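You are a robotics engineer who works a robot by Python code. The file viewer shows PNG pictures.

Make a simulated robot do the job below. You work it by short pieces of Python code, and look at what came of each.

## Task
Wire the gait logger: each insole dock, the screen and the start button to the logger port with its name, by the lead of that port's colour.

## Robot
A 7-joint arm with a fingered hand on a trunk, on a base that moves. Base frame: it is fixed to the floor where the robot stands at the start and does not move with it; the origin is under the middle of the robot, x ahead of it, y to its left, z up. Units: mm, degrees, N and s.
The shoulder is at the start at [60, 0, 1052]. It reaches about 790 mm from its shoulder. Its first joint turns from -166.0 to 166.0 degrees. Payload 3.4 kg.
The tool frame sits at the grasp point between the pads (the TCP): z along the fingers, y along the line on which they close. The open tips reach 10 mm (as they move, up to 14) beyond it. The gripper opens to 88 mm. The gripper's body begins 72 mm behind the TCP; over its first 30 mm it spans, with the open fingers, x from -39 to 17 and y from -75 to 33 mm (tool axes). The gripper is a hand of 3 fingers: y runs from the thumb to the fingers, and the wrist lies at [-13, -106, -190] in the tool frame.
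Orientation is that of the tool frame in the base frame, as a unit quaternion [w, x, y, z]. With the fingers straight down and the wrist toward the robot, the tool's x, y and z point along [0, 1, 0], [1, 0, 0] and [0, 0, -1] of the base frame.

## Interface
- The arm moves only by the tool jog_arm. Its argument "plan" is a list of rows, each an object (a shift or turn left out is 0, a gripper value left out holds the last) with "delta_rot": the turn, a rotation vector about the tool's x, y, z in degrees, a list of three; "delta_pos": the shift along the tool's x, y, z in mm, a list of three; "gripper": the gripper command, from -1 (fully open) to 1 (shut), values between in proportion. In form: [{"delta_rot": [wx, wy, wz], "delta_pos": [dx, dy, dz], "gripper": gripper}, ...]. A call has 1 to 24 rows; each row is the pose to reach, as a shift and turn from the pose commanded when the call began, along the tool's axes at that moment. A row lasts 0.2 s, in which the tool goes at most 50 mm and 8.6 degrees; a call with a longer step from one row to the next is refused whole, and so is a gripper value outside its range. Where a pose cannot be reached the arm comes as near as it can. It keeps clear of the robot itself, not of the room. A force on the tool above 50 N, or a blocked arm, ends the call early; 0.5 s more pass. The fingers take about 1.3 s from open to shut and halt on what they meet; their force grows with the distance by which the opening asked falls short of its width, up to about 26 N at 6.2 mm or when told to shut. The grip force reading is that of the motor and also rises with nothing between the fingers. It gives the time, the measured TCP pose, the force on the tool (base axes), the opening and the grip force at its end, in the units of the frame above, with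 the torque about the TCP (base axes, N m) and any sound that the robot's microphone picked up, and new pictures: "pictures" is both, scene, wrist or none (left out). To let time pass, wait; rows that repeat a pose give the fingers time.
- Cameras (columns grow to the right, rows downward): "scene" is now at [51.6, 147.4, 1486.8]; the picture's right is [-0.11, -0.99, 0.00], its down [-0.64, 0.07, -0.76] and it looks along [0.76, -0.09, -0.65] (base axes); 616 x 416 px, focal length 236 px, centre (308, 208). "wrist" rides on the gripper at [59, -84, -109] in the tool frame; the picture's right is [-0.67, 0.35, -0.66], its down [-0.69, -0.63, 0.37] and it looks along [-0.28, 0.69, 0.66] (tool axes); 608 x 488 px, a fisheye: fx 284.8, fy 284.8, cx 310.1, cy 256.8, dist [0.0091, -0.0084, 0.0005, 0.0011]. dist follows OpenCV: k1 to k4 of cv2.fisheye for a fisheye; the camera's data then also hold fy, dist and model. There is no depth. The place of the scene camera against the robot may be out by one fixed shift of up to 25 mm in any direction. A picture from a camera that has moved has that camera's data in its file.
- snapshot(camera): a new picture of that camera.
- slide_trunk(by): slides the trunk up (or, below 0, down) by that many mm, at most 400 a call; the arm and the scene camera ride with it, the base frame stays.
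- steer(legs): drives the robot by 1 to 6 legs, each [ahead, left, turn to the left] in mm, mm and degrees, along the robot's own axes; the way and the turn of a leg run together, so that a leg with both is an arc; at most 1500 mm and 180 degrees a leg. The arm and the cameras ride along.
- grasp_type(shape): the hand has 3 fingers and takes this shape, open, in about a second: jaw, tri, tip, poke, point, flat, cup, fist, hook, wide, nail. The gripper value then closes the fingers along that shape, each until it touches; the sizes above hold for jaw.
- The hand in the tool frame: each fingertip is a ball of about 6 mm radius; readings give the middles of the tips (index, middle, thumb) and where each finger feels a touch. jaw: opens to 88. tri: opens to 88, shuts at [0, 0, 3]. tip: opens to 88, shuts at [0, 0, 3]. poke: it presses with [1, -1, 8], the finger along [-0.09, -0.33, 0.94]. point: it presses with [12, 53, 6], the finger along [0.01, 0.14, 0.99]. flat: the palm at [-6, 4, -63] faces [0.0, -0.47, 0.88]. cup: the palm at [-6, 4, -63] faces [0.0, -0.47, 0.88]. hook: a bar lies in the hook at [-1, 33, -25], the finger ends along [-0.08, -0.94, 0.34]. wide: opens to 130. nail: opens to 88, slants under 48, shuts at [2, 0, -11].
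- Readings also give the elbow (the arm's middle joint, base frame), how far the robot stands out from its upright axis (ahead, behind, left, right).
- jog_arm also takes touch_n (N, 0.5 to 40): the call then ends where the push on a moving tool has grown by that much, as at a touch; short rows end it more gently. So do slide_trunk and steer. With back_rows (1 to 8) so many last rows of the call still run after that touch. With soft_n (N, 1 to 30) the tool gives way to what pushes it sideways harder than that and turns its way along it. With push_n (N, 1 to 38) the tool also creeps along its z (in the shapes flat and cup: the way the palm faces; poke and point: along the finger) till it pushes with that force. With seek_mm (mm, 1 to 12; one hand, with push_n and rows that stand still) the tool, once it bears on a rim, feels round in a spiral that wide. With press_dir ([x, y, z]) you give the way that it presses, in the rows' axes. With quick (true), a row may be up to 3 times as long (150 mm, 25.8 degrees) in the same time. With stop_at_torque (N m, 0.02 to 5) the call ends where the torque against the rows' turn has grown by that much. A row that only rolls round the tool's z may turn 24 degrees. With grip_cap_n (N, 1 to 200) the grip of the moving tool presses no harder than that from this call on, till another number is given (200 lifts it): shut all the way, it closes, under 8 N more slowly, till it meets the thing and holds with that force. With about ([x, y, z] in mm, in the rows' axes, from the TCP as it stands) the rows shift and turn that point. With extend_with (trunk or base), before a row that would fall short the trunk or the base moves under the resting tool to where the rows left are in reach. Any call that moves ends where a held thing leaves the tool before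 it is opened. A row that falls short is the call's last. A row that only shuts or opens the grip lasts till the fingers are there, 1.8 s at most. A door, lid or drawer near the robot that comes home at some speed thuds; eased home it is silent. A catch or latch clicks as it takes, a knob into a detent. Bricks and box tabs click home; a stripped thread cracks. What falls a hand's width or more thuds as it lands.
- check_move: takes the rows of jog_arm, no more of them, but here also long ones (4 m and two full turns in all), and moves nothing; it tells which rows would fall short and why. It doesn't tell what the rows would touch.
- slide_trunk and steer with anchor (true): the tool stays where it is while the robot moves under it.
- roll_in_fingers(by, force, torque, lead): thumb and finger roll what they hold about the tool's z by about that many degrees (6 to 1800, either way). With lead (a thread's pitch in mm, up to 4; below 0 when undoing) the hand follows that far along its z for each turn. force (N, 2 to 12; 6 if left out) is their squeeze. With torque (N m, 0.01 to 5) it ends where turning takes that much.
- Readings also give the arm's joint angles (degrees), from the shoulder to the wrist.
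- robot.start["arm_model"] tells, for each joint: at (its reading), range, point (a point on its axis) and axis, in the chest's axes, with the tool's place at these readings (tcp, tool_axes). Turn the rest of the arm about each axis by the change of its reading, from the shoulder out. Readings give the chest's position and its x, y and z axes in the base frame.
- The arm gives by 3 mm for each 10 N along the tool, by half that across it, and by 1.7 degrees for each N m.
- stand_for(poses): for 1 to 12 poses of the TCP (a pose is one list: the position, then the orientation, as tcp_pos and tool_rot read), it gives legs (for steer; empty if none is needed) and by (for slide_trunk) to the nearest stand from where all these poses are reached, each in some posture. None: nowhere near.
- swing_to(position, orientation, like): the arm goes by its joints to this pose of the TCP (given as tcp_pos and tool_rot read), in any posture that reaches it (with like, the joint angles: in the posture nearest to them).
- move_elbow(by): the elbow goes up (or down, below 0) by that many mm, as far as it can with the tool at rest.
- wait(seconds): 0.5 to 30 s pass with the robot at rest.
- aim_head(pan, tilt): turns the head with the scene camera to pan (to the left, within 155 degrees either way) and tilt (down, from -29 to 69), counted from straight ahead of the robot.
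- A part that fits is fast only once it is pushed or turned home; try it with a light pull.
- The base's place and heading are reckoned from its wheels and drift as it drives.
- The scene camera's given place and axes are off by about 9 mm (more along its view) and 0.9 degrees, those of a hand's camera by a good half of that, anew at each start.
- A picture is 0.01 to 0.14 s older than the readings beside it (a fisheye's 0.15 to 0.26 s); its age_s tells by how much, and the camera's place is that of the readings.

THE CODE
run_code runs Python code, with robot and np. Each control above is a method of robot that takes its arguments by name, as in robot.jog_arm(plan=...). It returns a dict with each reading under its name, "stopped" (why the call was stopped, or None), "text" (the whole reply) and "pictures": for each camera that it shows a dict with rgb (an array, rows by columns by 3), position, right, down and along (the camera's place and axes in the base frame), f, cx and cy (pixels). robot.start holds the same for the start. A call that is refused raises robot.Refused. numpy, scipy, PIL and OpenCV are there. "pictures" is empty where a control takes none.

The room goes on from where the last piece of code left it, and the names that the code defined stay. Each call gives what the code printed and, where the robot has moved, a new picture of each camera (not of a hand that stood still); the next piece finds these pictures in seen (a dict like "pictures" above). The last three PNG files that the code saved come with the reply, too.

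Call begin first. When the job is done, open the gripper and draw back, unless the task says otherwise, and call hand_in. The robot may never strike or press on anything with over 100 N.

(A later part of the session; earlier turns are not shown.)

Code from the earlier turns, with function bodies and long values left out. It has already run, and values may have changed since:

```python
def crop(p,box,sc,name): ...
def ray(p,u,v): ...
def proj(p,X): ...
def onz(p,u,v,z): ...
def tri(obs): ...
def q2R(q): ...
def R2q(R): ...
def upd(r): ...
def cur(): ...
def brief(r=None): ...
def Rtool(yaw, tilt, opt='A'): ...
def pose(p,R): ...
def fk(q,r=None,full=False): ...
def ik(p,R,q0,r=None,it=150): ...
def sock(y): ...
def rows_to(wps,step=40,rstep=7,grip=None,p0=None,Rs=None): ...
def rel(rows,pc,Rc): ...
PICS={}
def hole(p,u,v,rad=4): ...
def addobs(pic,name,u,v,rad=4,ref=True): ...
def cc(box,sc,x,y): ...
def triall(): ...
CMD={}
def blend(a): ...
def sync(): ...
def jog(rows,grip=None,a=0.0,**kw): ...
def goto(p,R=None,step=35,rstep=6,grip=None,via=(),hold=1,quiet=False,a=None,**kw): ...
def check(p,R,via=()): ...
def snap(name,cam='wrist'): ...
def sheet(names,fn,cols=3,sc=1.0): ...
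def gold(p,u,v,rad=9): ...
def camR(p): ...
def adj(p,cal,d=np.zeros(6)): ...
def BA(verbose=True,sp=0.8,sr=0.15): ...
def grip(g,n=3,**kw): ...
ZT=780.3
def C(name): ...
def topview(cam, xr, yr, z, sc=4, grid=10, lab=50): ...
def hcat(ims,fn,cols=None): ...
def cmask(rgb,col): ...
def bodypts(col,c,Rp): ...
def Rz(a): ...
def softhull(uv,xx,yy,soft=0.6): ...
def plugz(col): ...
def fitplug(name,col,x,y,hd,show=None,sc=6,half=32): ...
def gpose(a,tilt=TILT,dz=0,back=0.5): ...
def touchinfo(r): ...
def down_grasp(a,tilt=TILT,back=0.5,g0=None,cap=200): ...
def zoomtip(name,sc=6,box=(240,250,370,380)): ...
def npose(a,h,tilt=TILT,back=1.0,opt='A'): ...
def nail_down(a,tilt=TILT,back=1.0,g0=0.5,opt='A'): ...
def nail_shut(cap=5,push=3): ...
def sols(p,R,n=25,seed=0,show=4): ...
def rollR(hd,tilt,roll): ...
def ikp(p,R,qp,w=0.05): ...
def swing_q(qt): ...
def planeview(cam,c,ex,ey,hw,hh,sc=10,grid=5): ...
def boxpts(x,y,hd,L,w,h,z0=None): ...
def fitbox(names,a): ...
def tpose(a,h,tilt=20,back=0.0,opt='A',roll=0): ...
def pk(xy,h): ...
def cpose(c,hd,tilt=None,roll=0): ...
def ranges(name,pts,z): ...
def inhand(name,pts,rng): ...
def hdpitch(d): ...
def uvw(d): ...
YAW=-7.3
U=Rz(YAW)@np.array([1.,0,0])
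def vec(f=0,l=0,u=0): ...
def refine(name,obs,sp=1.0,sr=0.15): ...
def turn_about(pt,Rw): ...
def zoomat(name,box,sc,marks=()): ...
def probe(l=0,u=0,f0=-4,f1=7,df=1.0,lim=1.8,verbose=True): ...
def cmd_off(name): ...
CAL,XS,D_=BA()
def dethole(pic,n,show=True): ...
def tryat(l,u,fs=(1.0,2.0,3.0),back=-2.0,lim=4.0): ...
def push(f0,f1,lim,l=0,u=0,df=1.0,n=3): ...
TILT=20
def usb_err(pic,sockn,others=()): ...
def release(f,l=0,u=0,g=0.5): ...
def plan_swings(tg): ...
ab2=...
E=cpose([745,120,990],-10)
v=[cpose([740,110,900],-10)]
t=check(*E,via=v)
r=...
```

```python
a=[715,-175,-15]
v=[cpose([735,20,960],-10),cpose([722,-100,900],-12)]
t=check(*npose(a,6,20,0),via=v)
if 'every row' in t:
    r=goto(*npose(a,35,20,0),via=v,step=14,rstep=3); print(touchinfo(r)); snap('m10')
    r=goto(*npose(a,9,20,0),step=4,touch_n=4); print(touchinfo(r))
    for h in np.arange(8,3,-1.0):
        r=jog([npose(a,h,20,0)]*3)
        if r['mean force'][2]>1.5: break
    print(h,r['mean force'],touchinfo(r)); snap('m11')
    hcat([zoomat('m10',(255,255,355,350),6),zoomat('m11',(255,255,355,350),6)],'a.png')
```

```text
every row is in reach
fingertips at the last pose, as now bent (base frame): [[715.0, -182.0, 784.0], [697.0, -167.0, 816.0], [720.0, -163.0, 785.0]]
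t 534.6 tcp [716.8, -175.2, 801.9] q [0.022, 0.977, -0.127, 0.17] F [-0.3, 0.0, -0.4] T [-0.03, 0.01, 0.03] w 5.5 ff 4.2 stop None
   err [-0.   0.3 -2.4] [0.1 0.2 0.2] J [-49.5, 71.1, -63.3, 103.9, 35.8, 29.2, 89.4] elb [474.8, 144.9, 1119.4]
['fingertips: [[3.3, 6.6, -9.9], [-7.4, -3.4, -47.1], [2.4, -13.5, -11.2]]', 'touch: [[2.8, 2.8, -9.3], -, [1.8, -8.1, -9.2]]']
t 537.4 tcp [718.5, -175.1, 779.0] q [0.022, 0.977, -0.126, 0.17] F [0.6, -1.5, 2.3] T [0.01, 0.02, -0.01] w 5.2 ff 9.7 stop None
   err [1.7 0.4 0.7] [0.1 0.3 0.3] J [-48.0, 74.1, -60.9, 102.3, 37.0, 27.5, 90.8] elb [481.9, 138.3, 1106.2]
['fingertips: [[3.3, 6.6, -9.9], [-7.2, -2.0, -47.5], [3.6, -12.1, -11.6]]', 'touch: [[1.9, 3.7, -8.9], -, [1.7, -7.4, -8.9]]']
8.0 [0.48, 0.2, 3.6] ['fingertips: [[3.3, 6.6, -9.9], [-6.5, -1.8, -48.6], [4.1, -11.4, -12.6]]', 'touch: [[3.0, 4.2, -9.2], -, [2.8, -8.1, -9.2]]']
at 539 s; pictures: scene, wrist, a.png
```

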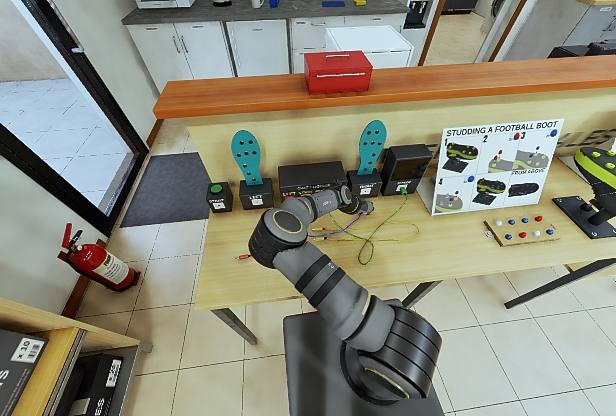

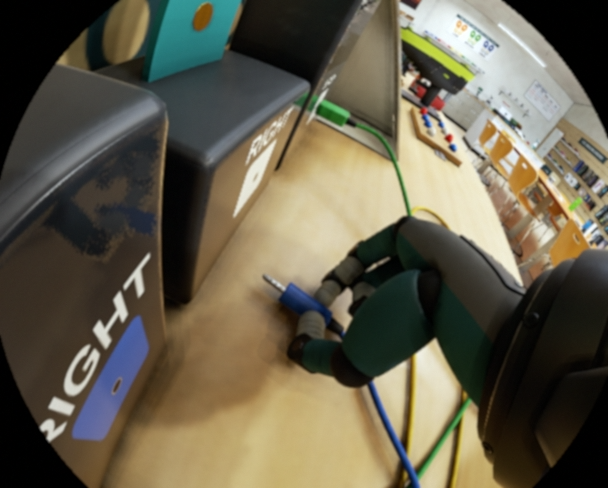

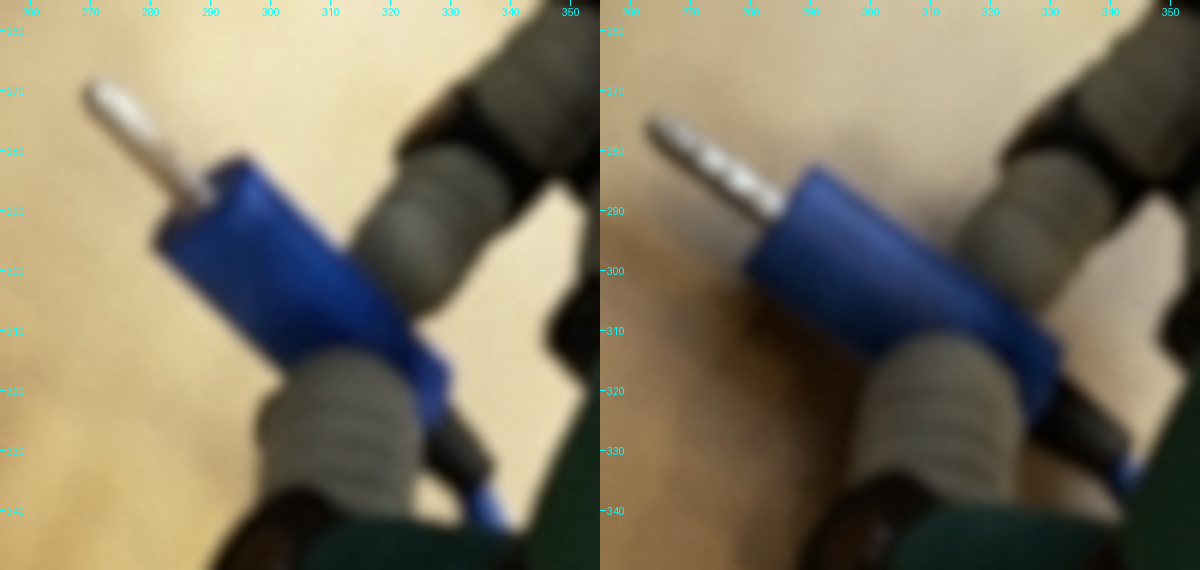

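```python
r=grip(0.56,3); print(touchinfo(r))
a=[715+3.3,-175-1.0,-17]
for h in np.arange(8,3,-1.0):
    r=jog([npose(a,h,20,0)]*3)
    if r['mean force'][2]>1.5: break
print(h,r['mean force'],touchinfo(r)); snap('pre')
r=nail_shut(); snap('b2shut')
r=goto(CMD['p']+[0,0,16],None,step=5,quiet=True); print(touchinfo(r))
r=grip(1.0,4,grip_cap_n=9); brief(); print(touchinfo(r))
r=goto(*cpose(XS['dRight']-72*U,YAW),step=8,rstep=3,quiet=True)
r=goto(*cpose(XS['dRight']-60*U,YAW),step=4); print(touchinfo(r)); snap('l1')
hcat([zoomat('b2shut',(255,265,355,350),6),zoomat('l1',(255,265,355,350),6),dethole('l1','dRight')[1]],'a.png')
```

```text
['fingertips: [[1.5, 15.7, -10.5], [-6.9, -2.5, -40.1], [1.8, -16.9, -11.9]]']
5.0 [-0.13, -0.41, 3.23] ['fingertips: [[2.3, 14.2, -10.5], [-6.9, -2.5, -40.1], [2.0, -16.2, -10.9]]', 'touch: [[-2.3, 12.0, -4.6], -, [-1.1, -13.0, -4.9]]']
t 546.3 tcp [719.8, -176.8, 775.5] q [0.026, 0.974, -0.145, 0.17] F [-0.4, 0.6, 4.1] T [0.0, 0.02, -0.02] w 8.0 ff 5.5 stop None
['fingertips: [[2.8, 8.0, -11.6], [-7.2, -2.7, -45.7], [1.4, -12.3, -12.2]]', 'touch: [[2.0, 5.4, -8.3], -, [0.7, -9.3, -9.9]]']
['fingertips: [[3.0, 8.0, -10.0], [-6.0, -2.9, -45.2], [2.3, -13.1, -10.8]]', 'touch: [[4.5, 4.7, -9.8], -, [1.0, -7.6, -10.2]]']
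t 548.9 tcp [719.3, -176.9, 790.2] q [0.025, 0.975, -0.145, 0.169] F [0.6, 0.4, -0.4] T [0.0, 0.02, -0.04] w 7.1 ff 4.2 stop None
['fingertips: [[3.0, 8.0, -10.0], [-7.0, -2.3, -46.3], [3.6, -12.8, -12.0]]', 'touch: [[4.7, 3.4, -10.0], -, [2.0, -7.6, -11.3]]']
t 551.8 tcp [716.2, -203.8, 813.9] q [0.014, 0.982, -0.064, 0.175] F [0.9, -0.1, -0.1] T [-0.01, -0.01, -0.01] w 7.1 ff 4.0 stop None
   err [ 1.1  0.3 -1.4] [-0.3 -0.2 -0.2] J [-43.5, 63.5, -59.9, 107.9, 34.2, 18.5, 77.7] elb [481.2, 110.2, 1147.9]
['fingertips: [[3.0, 8.0, -10.0], [-7.0, -2.3, -46.3], [3.6, -12.8, -12.0]]', 'touch: [[4.5, 4.2, -10.1], -, [1.7, -7.9, -11.0]]']
at 552 s; pictures: scene, wrist, a.png
```

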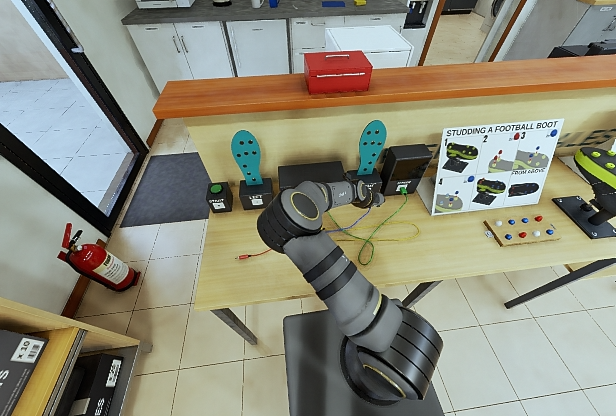

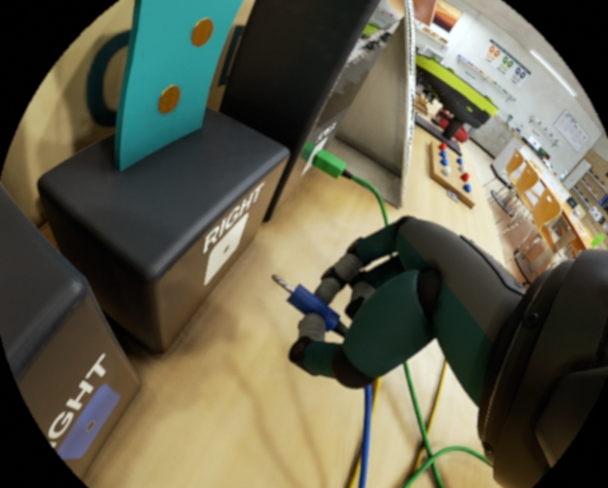

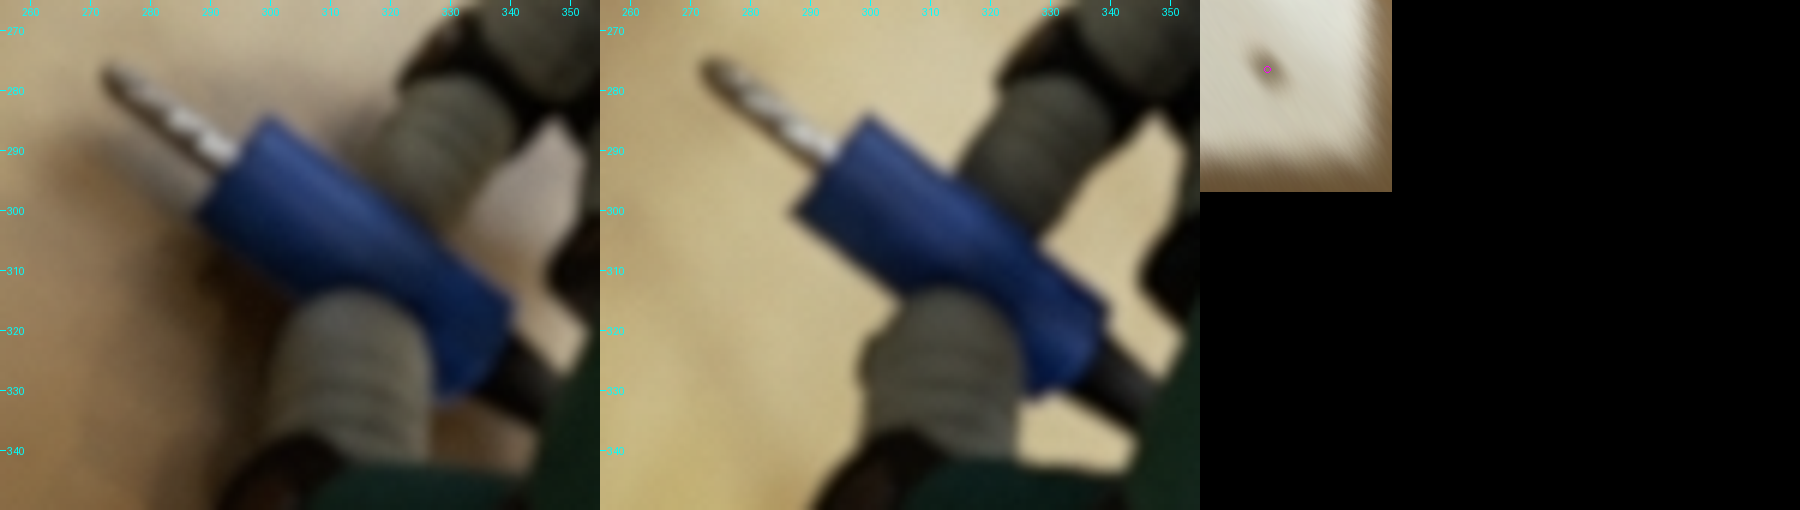

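```python
ptsA=[(272,276.3),(293.6,292.5),(335.5,325)]; ptsB=[(271.8,275.5),(293.3,292),(335.2,324.7)]
RG=ranges('b2shut',ptsA,ZT+5.5); print(RG)
def jack_err(pic,sockn,others=(),uv=None):
    obs={n:dethole(pic,n)[0] for n in (sockn,)+tuple(others)}
    if uv is not None: obs[sockn]=uv
    refine(pic,obs,sp=0.8)
    P=inhand(pic,ptsB,RG); e=uvw(P[0]-XS[sockn]); hp=hdpitch(P[0]-P[2]); print('err',e,'hd,pitch',np.round(hp,1)); return e,hp,P
e,hp,P=jack_err('l1','dRight',('lRight',))
pp,RR=turn_about(P[0],Rz(YAW-hp[0]))
r=goto(pp+vec(-e[0]-36,-e[1],-e[2]),RR,step=4,rstep=2,quiet=True)
r=goto(CMD['p']+vec(11,0,0),None,step=3); snap('l2')
e,hp,P=jack_err('l2','dRight',('lRight',))
zoomat('l2',(210,210,350,340),6,[dethole('l2','dRight')[0]]+ptsB).save('a.png')
```

```text
[152.4381310390413, 151.58284486191803, 153.26470383938118]
refine [-1.08 -0.67  0.24 -0.06  0.08 -0.07] [ 0.4 -0.   0.  -0. ]
err [-27.6   -2.52  -1.82] hd,pitch [-15.5   0.6]
t 555.2 tcp [719.4, -206.7, 817.1] q [-0.001, 0.984, 0.008, 0.176] F [-0.1, 1.5, 0.0] T [0.0, 0.01, 0.01] w 7.1 ff 4.5 stop None
   err [ 2.  -0.4 -0. ] [-0.  -0.3 -0. ] J [-37.7, 56.0, -54.2, 110.5, 31.3, 9.7, 67.6] elb [478.2, 87.4, 1181.1]
refine [-0.06 -0.66  0.4  -0.06 -0.01 -0.06] [ 0.3 -0.  -0.1 -0.1]
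err [-23.62  -1.6    1.89] hd,pitch [-7.2  0.6]
at 556 s; pictures: scene, wrist, a.png
```

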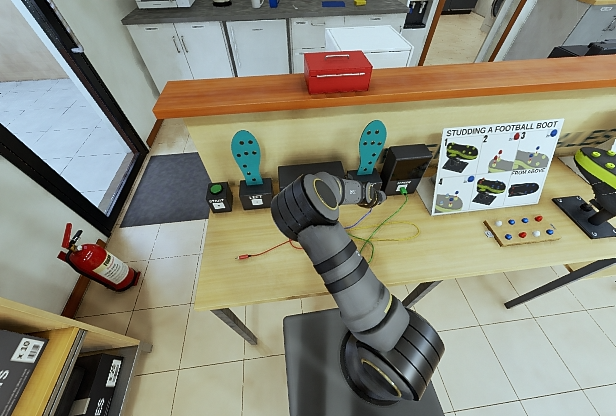

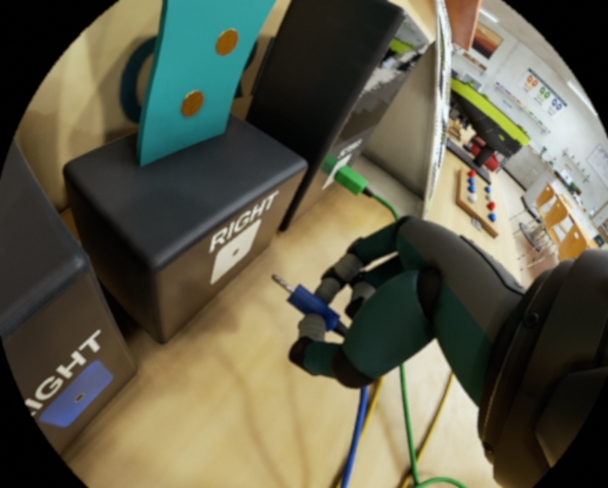

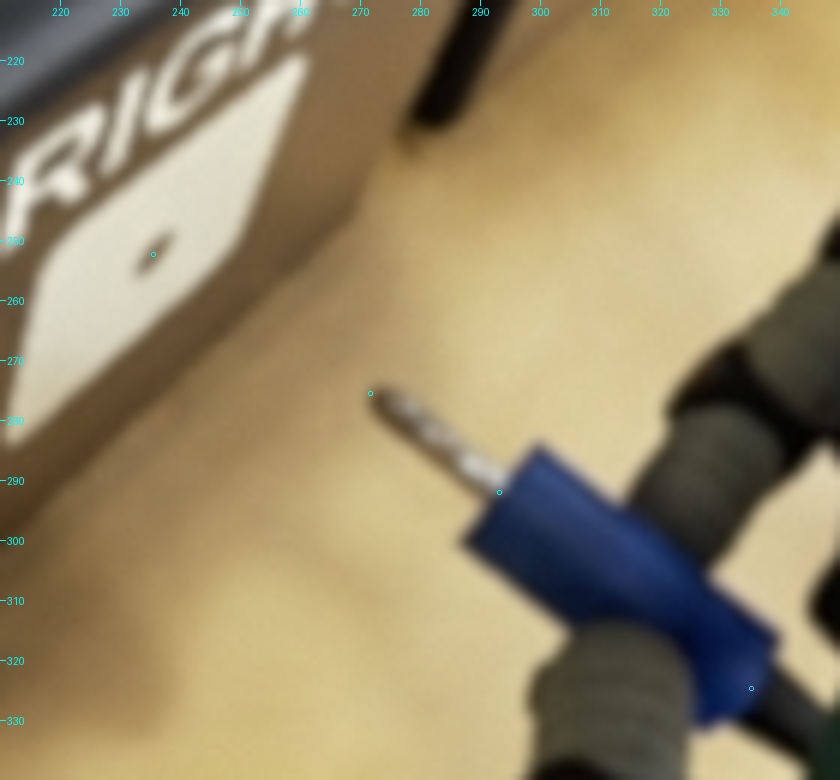

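```python
r=goto(CMD['p']+vec(7,-e[1],-e[2]),None,step=3,quiet=True); snap('l3')
e,hp,P=jack_err('l3','dRight',('lRight',))
FACE=CMD['p']+vec(-e[0],-e[1],-e[2]); RI=CMD['R'].copy()
if np.abs(e[1:]).max()<2.0:
    log=probe(f0=-4,f1=8,lim=3.5); snap('l4'); zoomat('l4',(240,240,360,340),6,ptsB).save('a.png')
    P=inhand('l4',ptsB,RG); print(uvw(P[0]-XS['dRight']))
```

```text
refine [-0.08  0.11  0.21  0.01  0.   -0.03] [ 0.2  0.  -0.1 -0. ]
err [-16.54   0.35  -2.36] hd,pitch [-7.2  0.6]
at 557 s; pictures: scene, wrist
```

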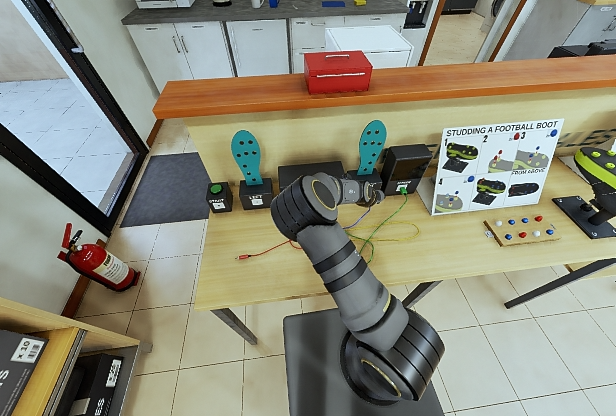

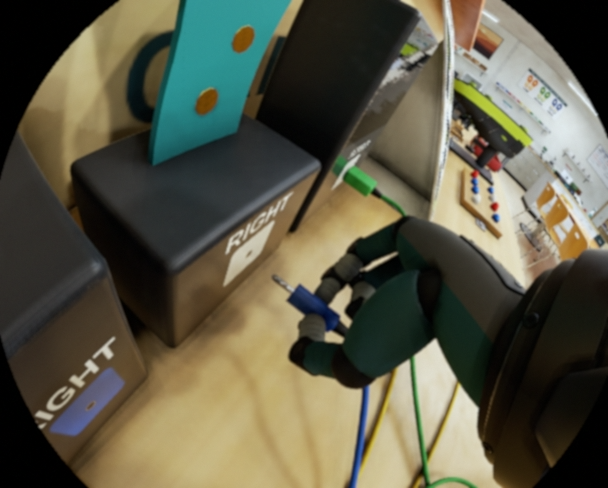

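```python
FACE=CMD['p']+vec(16.3,-0.5,1.5); RI=CMD['R'].copy()
r=goto(FACE+vec(-4,0,0),RI,step=3,quiet=True,touch_n=3); snap('l4')
e,hp,P=jack_err('l4','dRight',('lRight',))
zoomat('l4',(235,235,325,315),9,[dethole('l4','dRight')[0]]+ptsB).save('a.png')
```

```text
refine [-0.1   0.31 -1.03  0.09  0.02 -0.08] [ 0.   0.6 -0.  -0.3]
err [-6.29  0.73 -0.92] hd,pitch [-7.2  0.5]
at 559 s; pictures: scene, wrist, a.png
```

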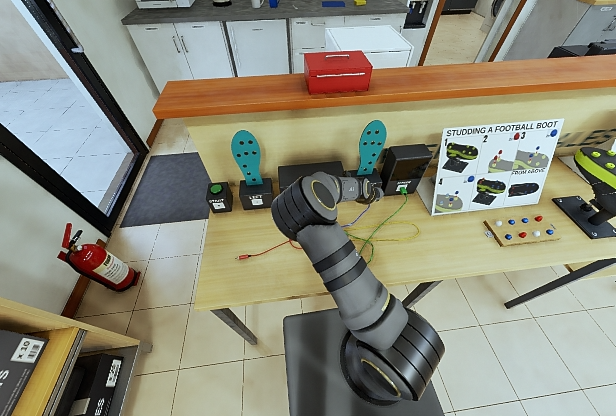

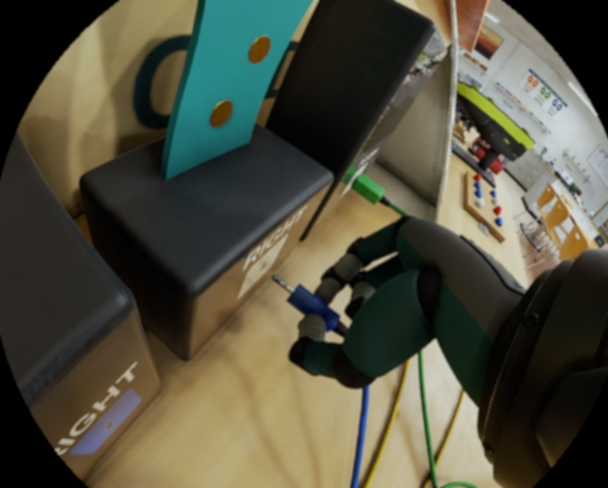

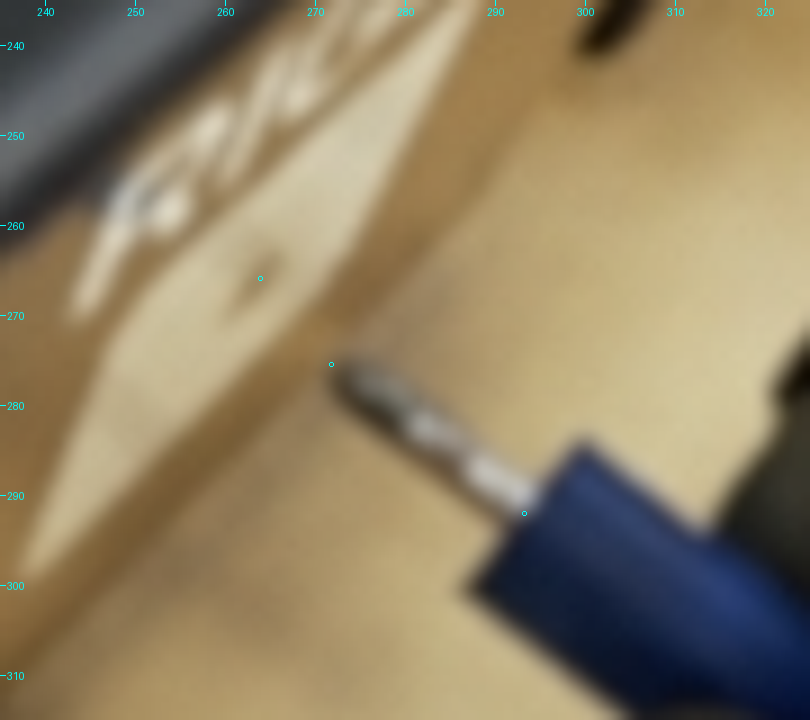

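```python
FACE=CMD['p']+vec(5.3,-0.4,0.6)
log=probe(f0=-4,f1=8,lim=3.5); snap('l5'); zoomat('l5',(240,240,360,340),7,ptsB).save('a.png')
P=inhand('l5',ptsB,RG); print(uvw(P[0]-XS['dRight']))
```

```text
-3.0 [ 0.5 -0.1 -0. ] [-2.6  1.5 -1.3] [3.0, 8.0, -10.0] [2.8, -12.1, -12.1]
-2.0 [0.1 0.1 0.5] [-1.2  1.5 -2.2] [3.0, 8.0, -10.0] [2.8, -12.1, -12.1]
-1.0 [-0.5  0.3 -0.2] [ 1.1  0.9 -1.3] [3.0, 8.0, -10.0] [2.8, -12.1, -12.1]
0.0 [-0.2 -0.3  0.4] [ 1.9  1.2 -0.6] [3.0, 8.0, -10.0] [2.8, -12.1, -12.1]
1.0 [ 0.3 -0.1 -0. ] [ 1.2 -1.1 -1.1] [3.0, 8.0, -10.0] [2.8, -12.1, -12.1]
2.0 [ 0.1  0.  -0.3] [ 3.6  0.6 -0.8] [3.0, 8.0, -10.0] [2.8, -12.1, -12.1]
3.0 [-0.2 -0.3 -0.4] [ 3.8 -1.1 -1.1] [3.0, 8.0, -10.0] [2.8, -12.1, -12.1]
4.0 [-0.6  0.4 -0.3] [ 4.3 -0.8 -1.2] [3.0, 8.0, -10.0] [2.8, -12.1, -12.1]
5.0 [-0.9 -0.7 -0.4] [ 5.5 -0.1 -0.5] [3.0, 8.0, -10.0] [3.2, -12.7, -11.9]
6.0 [-2.5 -0.5  0.2] [ 6.6  0.4 -0. ] [3.0, 8.0, -10.0] [2.5, -11.8, -12.1]
7.0 [-2.7 -0.3  0.1] [ 6.6  0.4 -0. ] [3.0, 8.0, -10.0] [2.7, -11.5, -11.7]
8.0 [-3.7 -0.8  0.3] [7.4 0.2 0.8] [3.0, 8.0, -10.0] [2.7, -11.5, -11.7]
[ 6.47 -0.37  1.46]
at 570 s; pictures: scene, wrist, a.png
```

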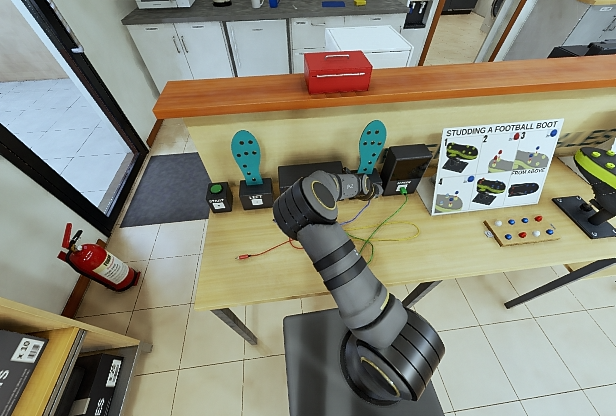

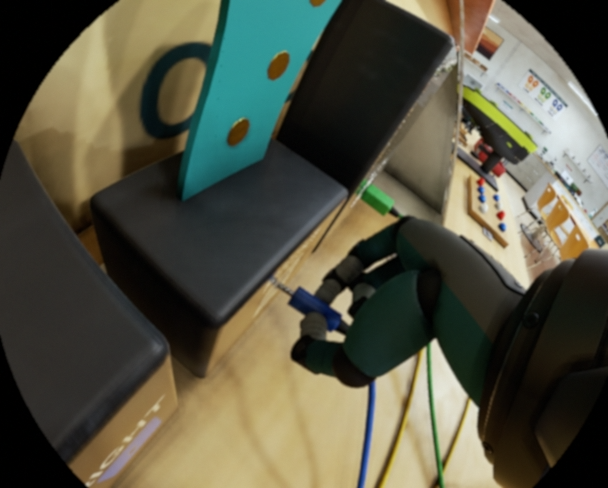

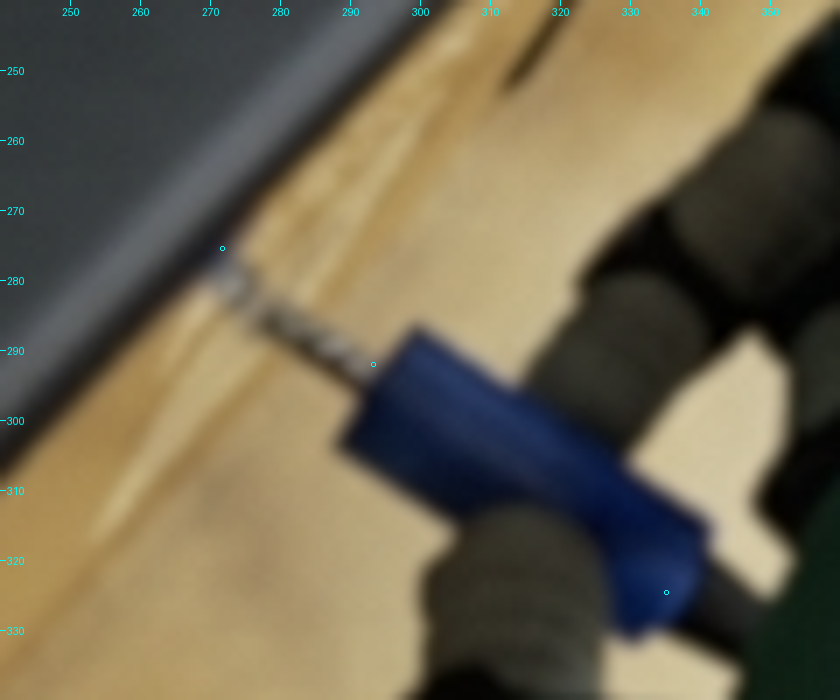

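```python
r=grip(1.0,2,grip_cap_n=11)
f,sn=push(9,12,8)
if not sn:
    r=grip(1.0,2,grip_cap_n=14)
    f,sn=push(f+1,23,13.5)
snap('l6'); zoomat('l6',(250,250,370,350),7,ptsB).save('a.png')
```

```text
9.0 [-5.2 -1.1 -0.5] [ 8.2 -0.8 -0.2] [3.0, 8.0, -10.0] [3.0, -11.0, -12.3] 11.6 [] 
10.0 [-5.1 -1.  -0.2] [ 8.2 -0.7 -0.2] [3.0, 8.0, -10.0] [3.0, -11.0, -12.3] 10.9 [] 
11.0 [-4.  -1.1 -0.4] [ 9.  -0.6 -1.1] [3.0, 8.0, -10.0] [3.0, -11.0, -12.3] 11.0 [] 
12.0 [-5.4 -0.5 -0.1] [10.7 -1.6 -1.8] [3.1, 8.0, -10.6] [1.5, -10.9, -11.4] 11.2 [] 
13.0 [-8.8 -2.3 -3.5] [ 8.5 -1.2 -1. ] [4.5, 7.8, -9.6] [2.6, -10.5, -11.7] 14.1 [] 
14.0 [-7.1 -2.  -2. ] [11.  -0.6 -1.7] [3.5, 7.7, -10.7] [2.6, -10.5, -11.7] 13.9 [] 
15.0 [-6.9 -1.4 -1.5] [11.1 -0.4 -1.5] [2.7, 8.0, -9.9] [2.6, -10.5, -11.7] 13.9 [] 
16.0 [-8.6 -0.6 -1.2] [11.5 -1.8 -1.1] [3.0, 7.2, -9.3] [2.6, -10.5, -11.7] 14.0 [] 
17.0 [-9.8 -1.4 -1.8] [13.6 -0.9 -0.3] [2.9, 8.1, -9.7] [2.6, -10.5, -11.7] 14.1 [] 
18.0 [-10.8  -0.8  -0.7] [14.7 -0.1 -2. ] [3.5, 7.3, -9.9] [2.6, -10.5, -11.7] 14.6 [] 
19.0 [-11.2  -1.4  -0.8] [16.5 -0.1 -1.2] [3.0, 7.3, -9.9] [2.6, -10.5, -11.7] 13.4 [] 
20.0 [-10.6  -3.3  -2.3] [18.4 -1.3 -1.5] [4.2, 8.4, -10.3] [2.9, -11.2, -12.3] 14.2 [] 
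21.0 [-9.7 -3.  -1.9] [18.4 -1.2 -1.5] [4.2, 8.4, -10.3] [2.9, -11.2, -12.3] 14.6 [] 
22.0 [-11.6  -2.9  -1.7] [18.6 -1.3 -1.6] [4.2, 8.4, -10.3] [2.9, -11.2, -12.3] 13.9 [] 
23.0 [-12.2  -2.8  -2.4] [18.6 -1.3 -1.6] [4.2, 8.4, -10.3] [2.9, -11.2, -12.3] 14.2 []
at 583 s; pictures: scene, wrist, a.png
```

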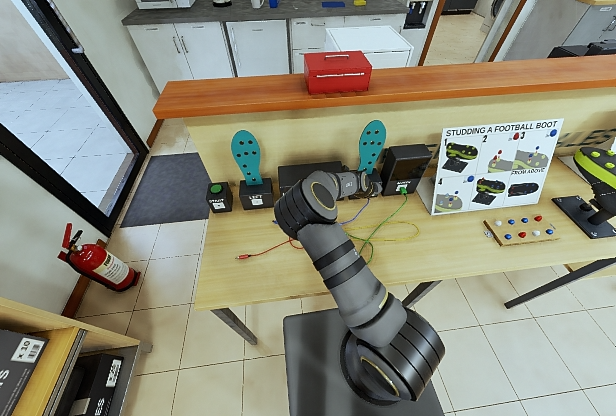

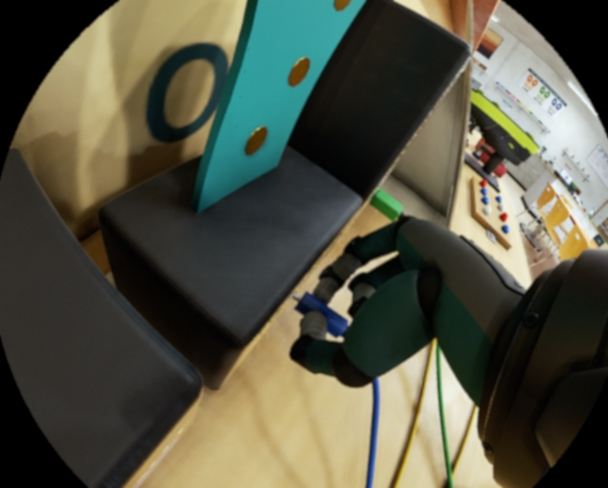

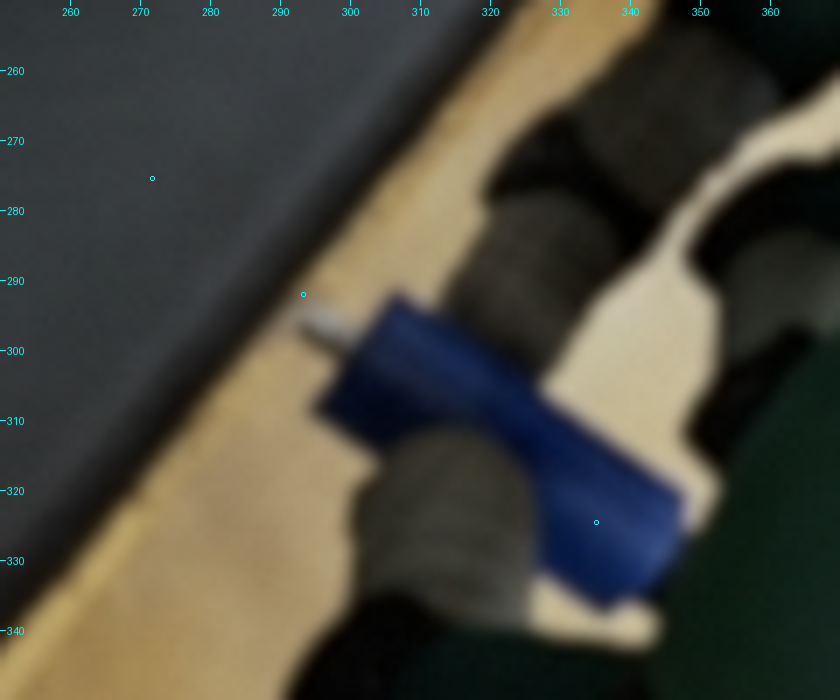

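```python
for k in range(2,12):
    r=jog([(FACE+vec(23-k,-0.7,-0.7),RI)]*3); F=uvw(np.array(r['mean force']))
    if -F[0]<2.5: break
f0=23-k; print(f0,F)
r=grip(0.6,3); print(touchinfo(r),uvw(np.array(r['ft_force'])))
r=goto(FACE+vec(f0-26,-0.7,0.3),RI,step=4,quiet=True,touch_n=3); print(r['stopped'],touchinfo(r)); snap('l7')
zoomat('l7',(235,235,365,350),7).save('a.png')
```

```text
16 [-1.83 -2.73 -1.72]
['fingertips: [[2.3, 14.7, -9.6], [-6.9, -2.8, -39.7], [2.4, -14.4, -11.9]]'] [-0.37 -0.25 -0.5 ]
None ['fingertips: [[2.3, 14.7, -9.6], [-6.9, -2.8, -39.7], [1.5, -15.2, -11.6]]']
at 591 s; pictures: scene, wrist, a.png
```

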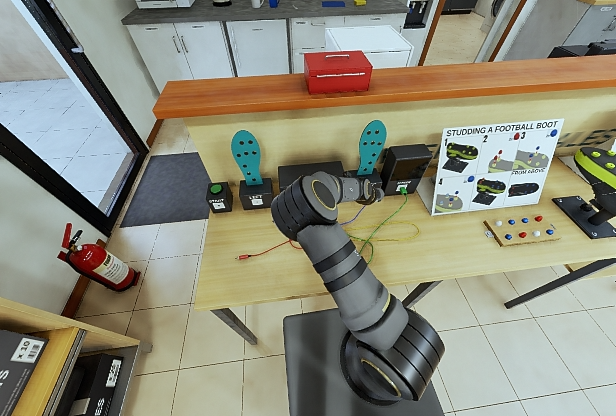

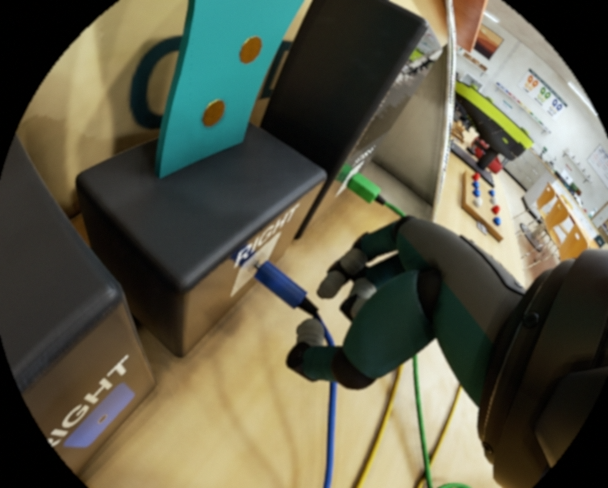

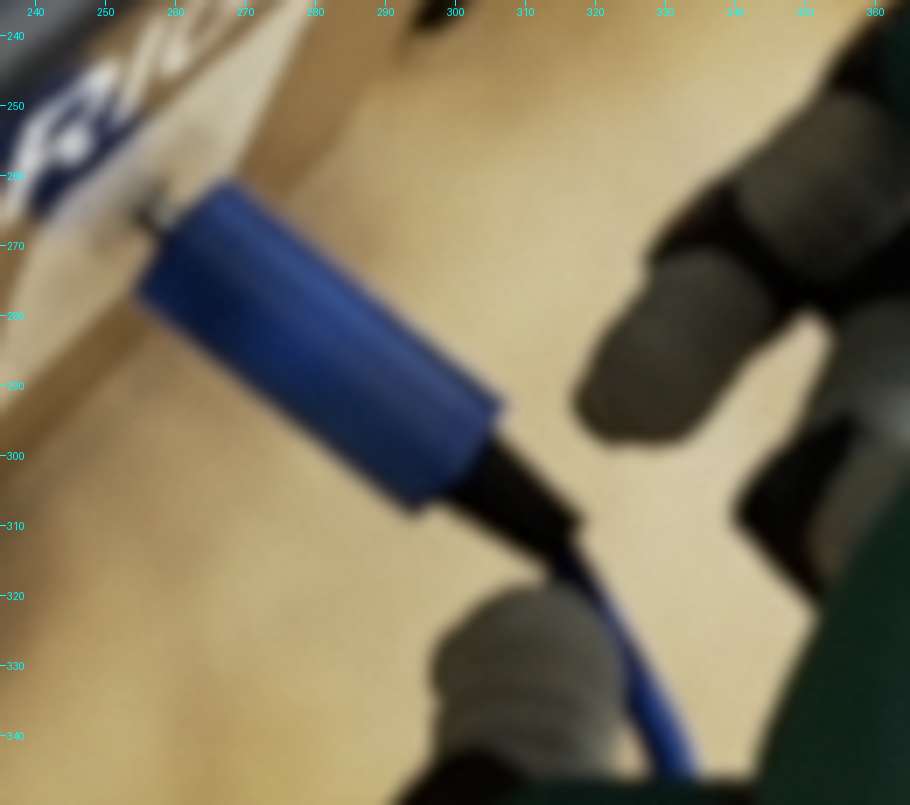

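```python
fb=f0-24
r=goto(FACE+vec(fb,-0.7,0.0),RI,step=2,quiet=True)
r=grip(1.0,5,grip_cap_n=9); brief(); print(touchinfo(r)); snap('l8')
f,sn=push(fb+1,fb+16,17,l=-0.7,u=0); snap('l9')
hcat([zoomat(n,(240,245,350,345),6) for n in('l8','l9')],'a.png')
```

```text
t 593.9 tcp [732.4, -208.9, 816.6] q [-0.003, 0.985, 0.004, 0.173] F [-3.6, -1.7, 0.5] T [0.0, 0.04, -0.11] w 1.0 ff 9.4 stop None
['fingertips: [[6.9, 5.2, -8.6], [-7.1, -2.7, -46.9], [3.7, -9.1, -11.3]]', 'touch: [[8.4, 1.0, -5.2], -, [4.6, -5.3, -10.0]]']
-7.0 [-5.8 -2.4  0.2] [-9.  -1.6 -0.8] [6.9, 5.2, -8.6] [2.9, -8.8, -12.6] 9.1 [] 
-6.0 [-6.7 -2.1 -0.2] [-9.  -1.8 -0.8] [6.9, 5.2, -8.6] [2.9, -8.8, -12.6] 8.5 [] 
-5.0 [-8.5 -2.1 -0.7] [-8.6 -2.8 -0.7] [6.9, 5.2, -8.6] [2.9, -8.8, -12.6] 9.0 [] 
-4.0 [-9.7 -2.3  0. ] [-7.7 -2.1 -2.2] [6.9, 5.2, -8.6] [2.9, -8.8, -12.6] 9.4 [] 
-3.0 [-9.5 -2.5  0. ] [-6.6 -2.7 -1. ] [6.9, 5.2, -8.6] [2.9, -8.8, -12.6] 8.9 [] 
-2.0 [-9.2 -2.6 -0.2] [-7.1 -2.4 -2.5] [6.9, 5.2, -8.6] [2.9, -8.8, -12.6] 8.6 ['heard: snap']
at 599 s; pictures: scene, wrist, a.png
```

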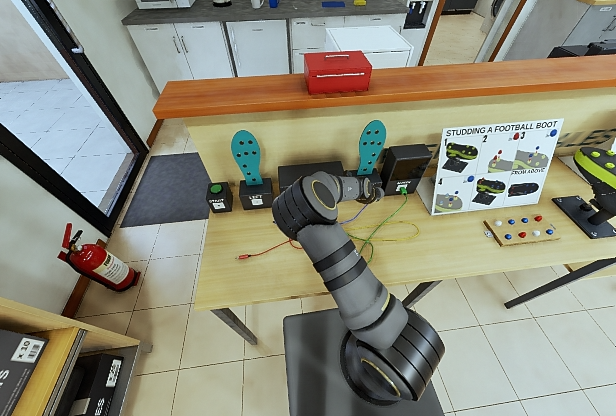

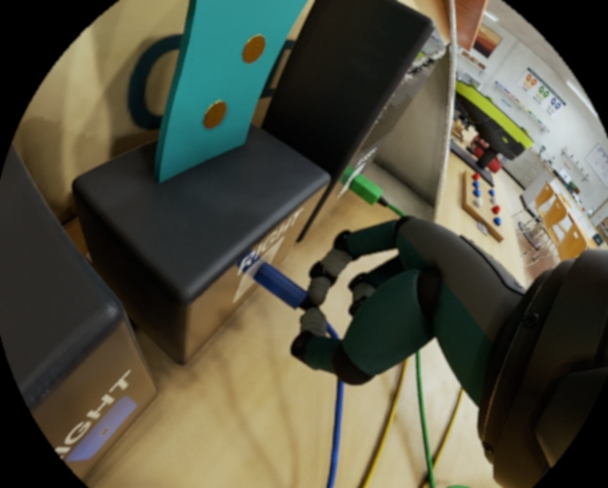

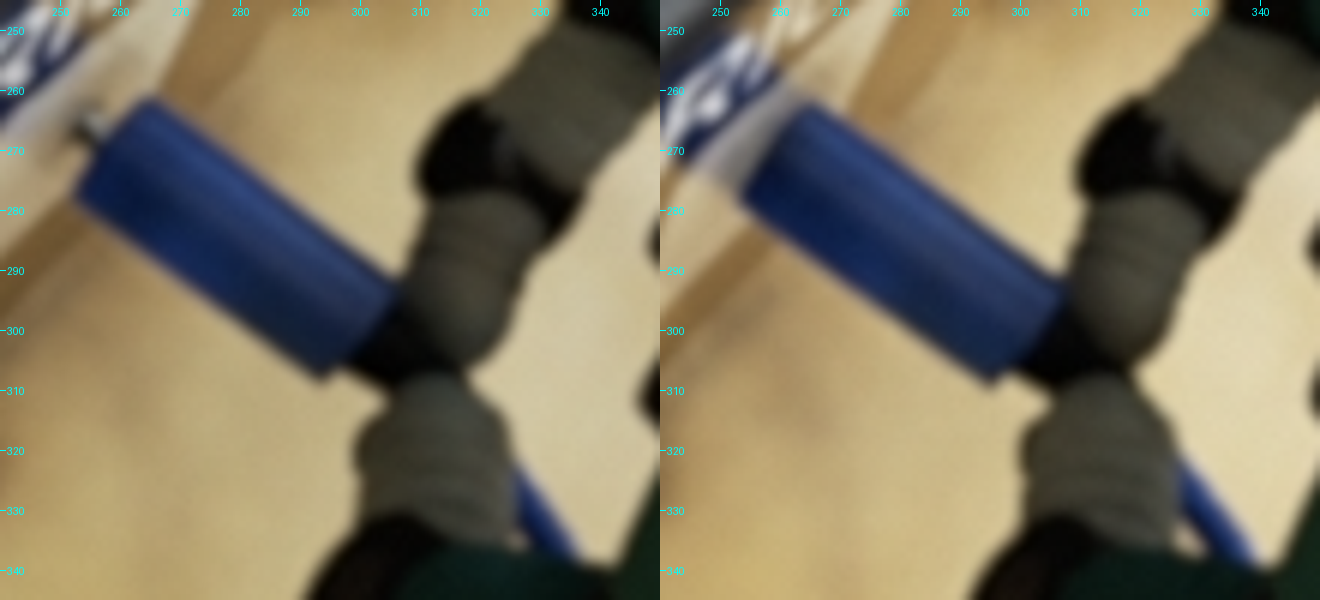

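```python
r=release(-2,l=-0.7,g=0.55)
v=[([670,-80,900],Rtool(40,15))]
pp,RR=np.array([660,40,880.]),Rtool(85,5)
t=check(pp,RR,via=v)
r=goto(pp,RR,via=v); snap('o2')
topview(C('o2'),(520,830),(-60,340),784,sc=3,grid=50).save('a.png')
```

```text
extra -1 [-10.   -3.4  -0. ]
extra 0 [-13.   -2.2   0. ]
relaxed at -5 [-2.9 -1.9  0. ]
[ 0.   0.6 -0.1] ['fingertips: [[1.6, 16.2, -10.4], [-6.9, -2.7, -38.9], [1.3, -16.0, -12.2]]']
None ['fingertips: [[1.6, 16.2, -10.4], [-6.9, -2.7, -38.9], [1.3, -16.0, -12.2]]']
every row is in reach
fingertips at the last pose, as now bent (base frame): [[676.0, 41.0, 890.0], [656.0, 31.0, 918.0], [644.0, 44.0, 892.0]]
t 611.6 tcp [661.7, 42.0, 878.7] q [-0.029, 0.738, 0.673, 0.033] F [0.2, 0.1, -0.7] T [0.0, -0.02, -0.03] w 20.3 ff 0.1 stop None
   err [ 1.7  2.  -1.3] [ 0.  -0.1 -0.3] J [-36.6, 10.5, -25.0, 135.7, -16.5, -2.7, 31.0] elb [348.8, 18.7, 1301.4]
at 612 s; pictures: scene, wrist, a.png
```

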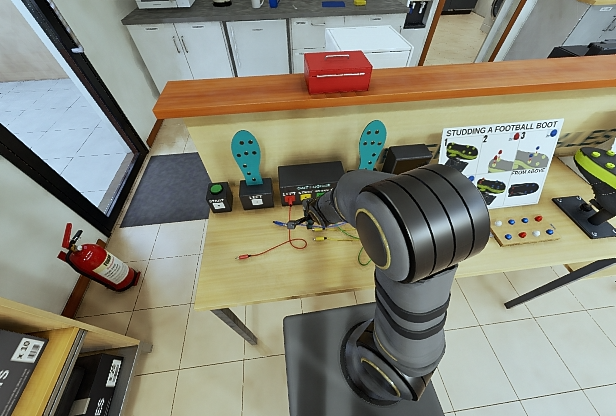

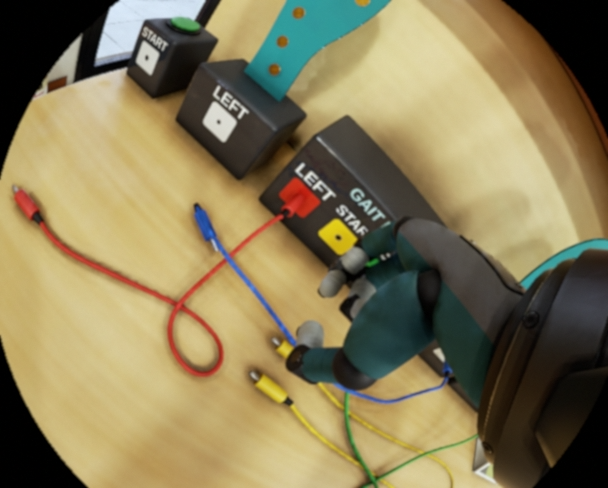

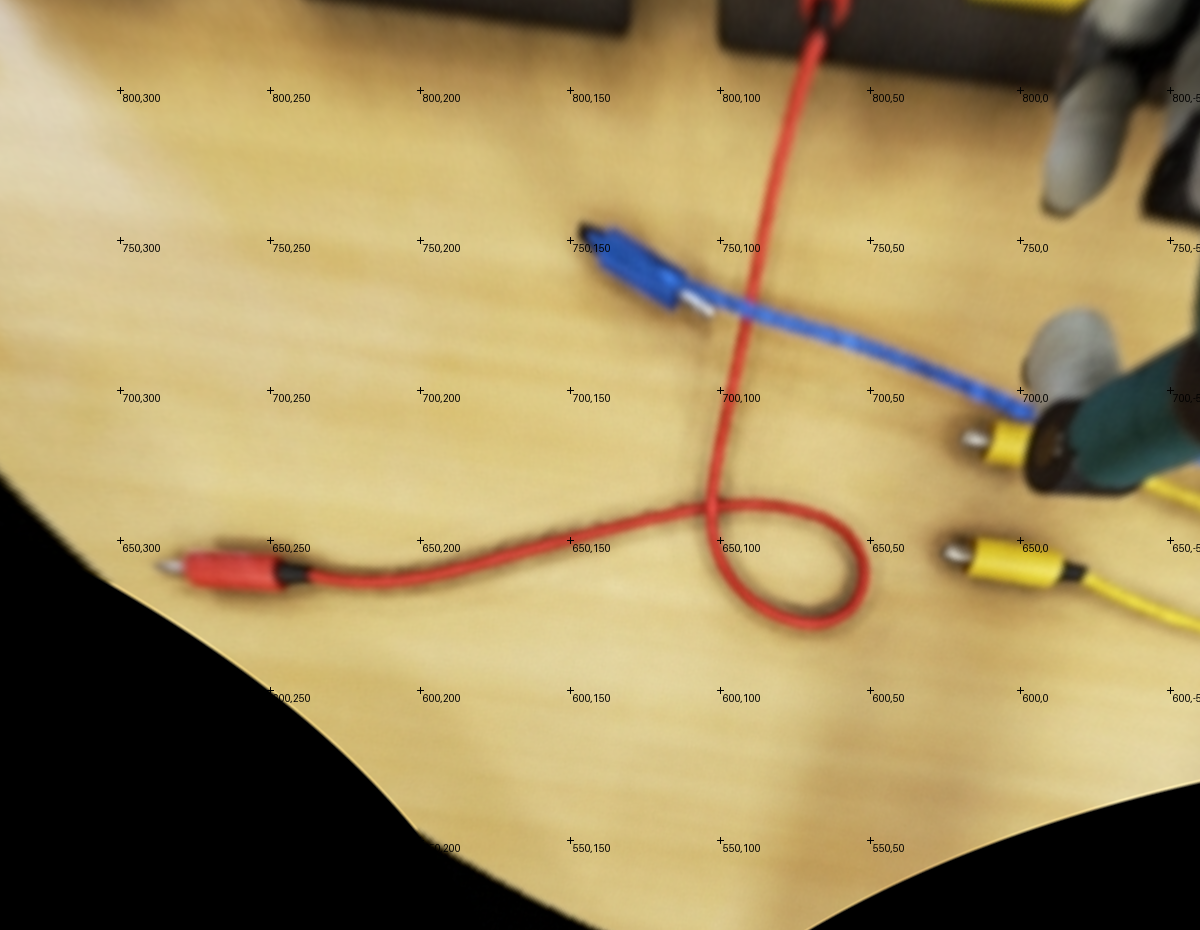

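```python
r=goto([700,85,835],Rtool(85,10),quiet=True); snap('a1')
u,v=proj(C('a1'),[740,127,795]).astype(int); im1=zoomat('a1',(u-70,v-70,u+70,v+70),5)
r=goto([690,40,850],Rtool(20,15),via=[([690,60,870],None)],quiet=True); snap('a2')
u,v=proj(C('a2'),[740,127,795]).astype(int); im2=zoomat('a2',(u-70,v-70,u+70,v+70),5)
hcat([im1,im2],'a.png'); brief()
```

```text
t 617.7 tcp [689.8, 41.0, 849.3] q [-0.024, 0.976, 0.173, 0.129] F [-0.2, -0.1, 0.2] T [0.0, 0.0, 0.01] w 20.3 ff 0.1 stop None
at 618 s; pictures: scene, wrist, a.png
```

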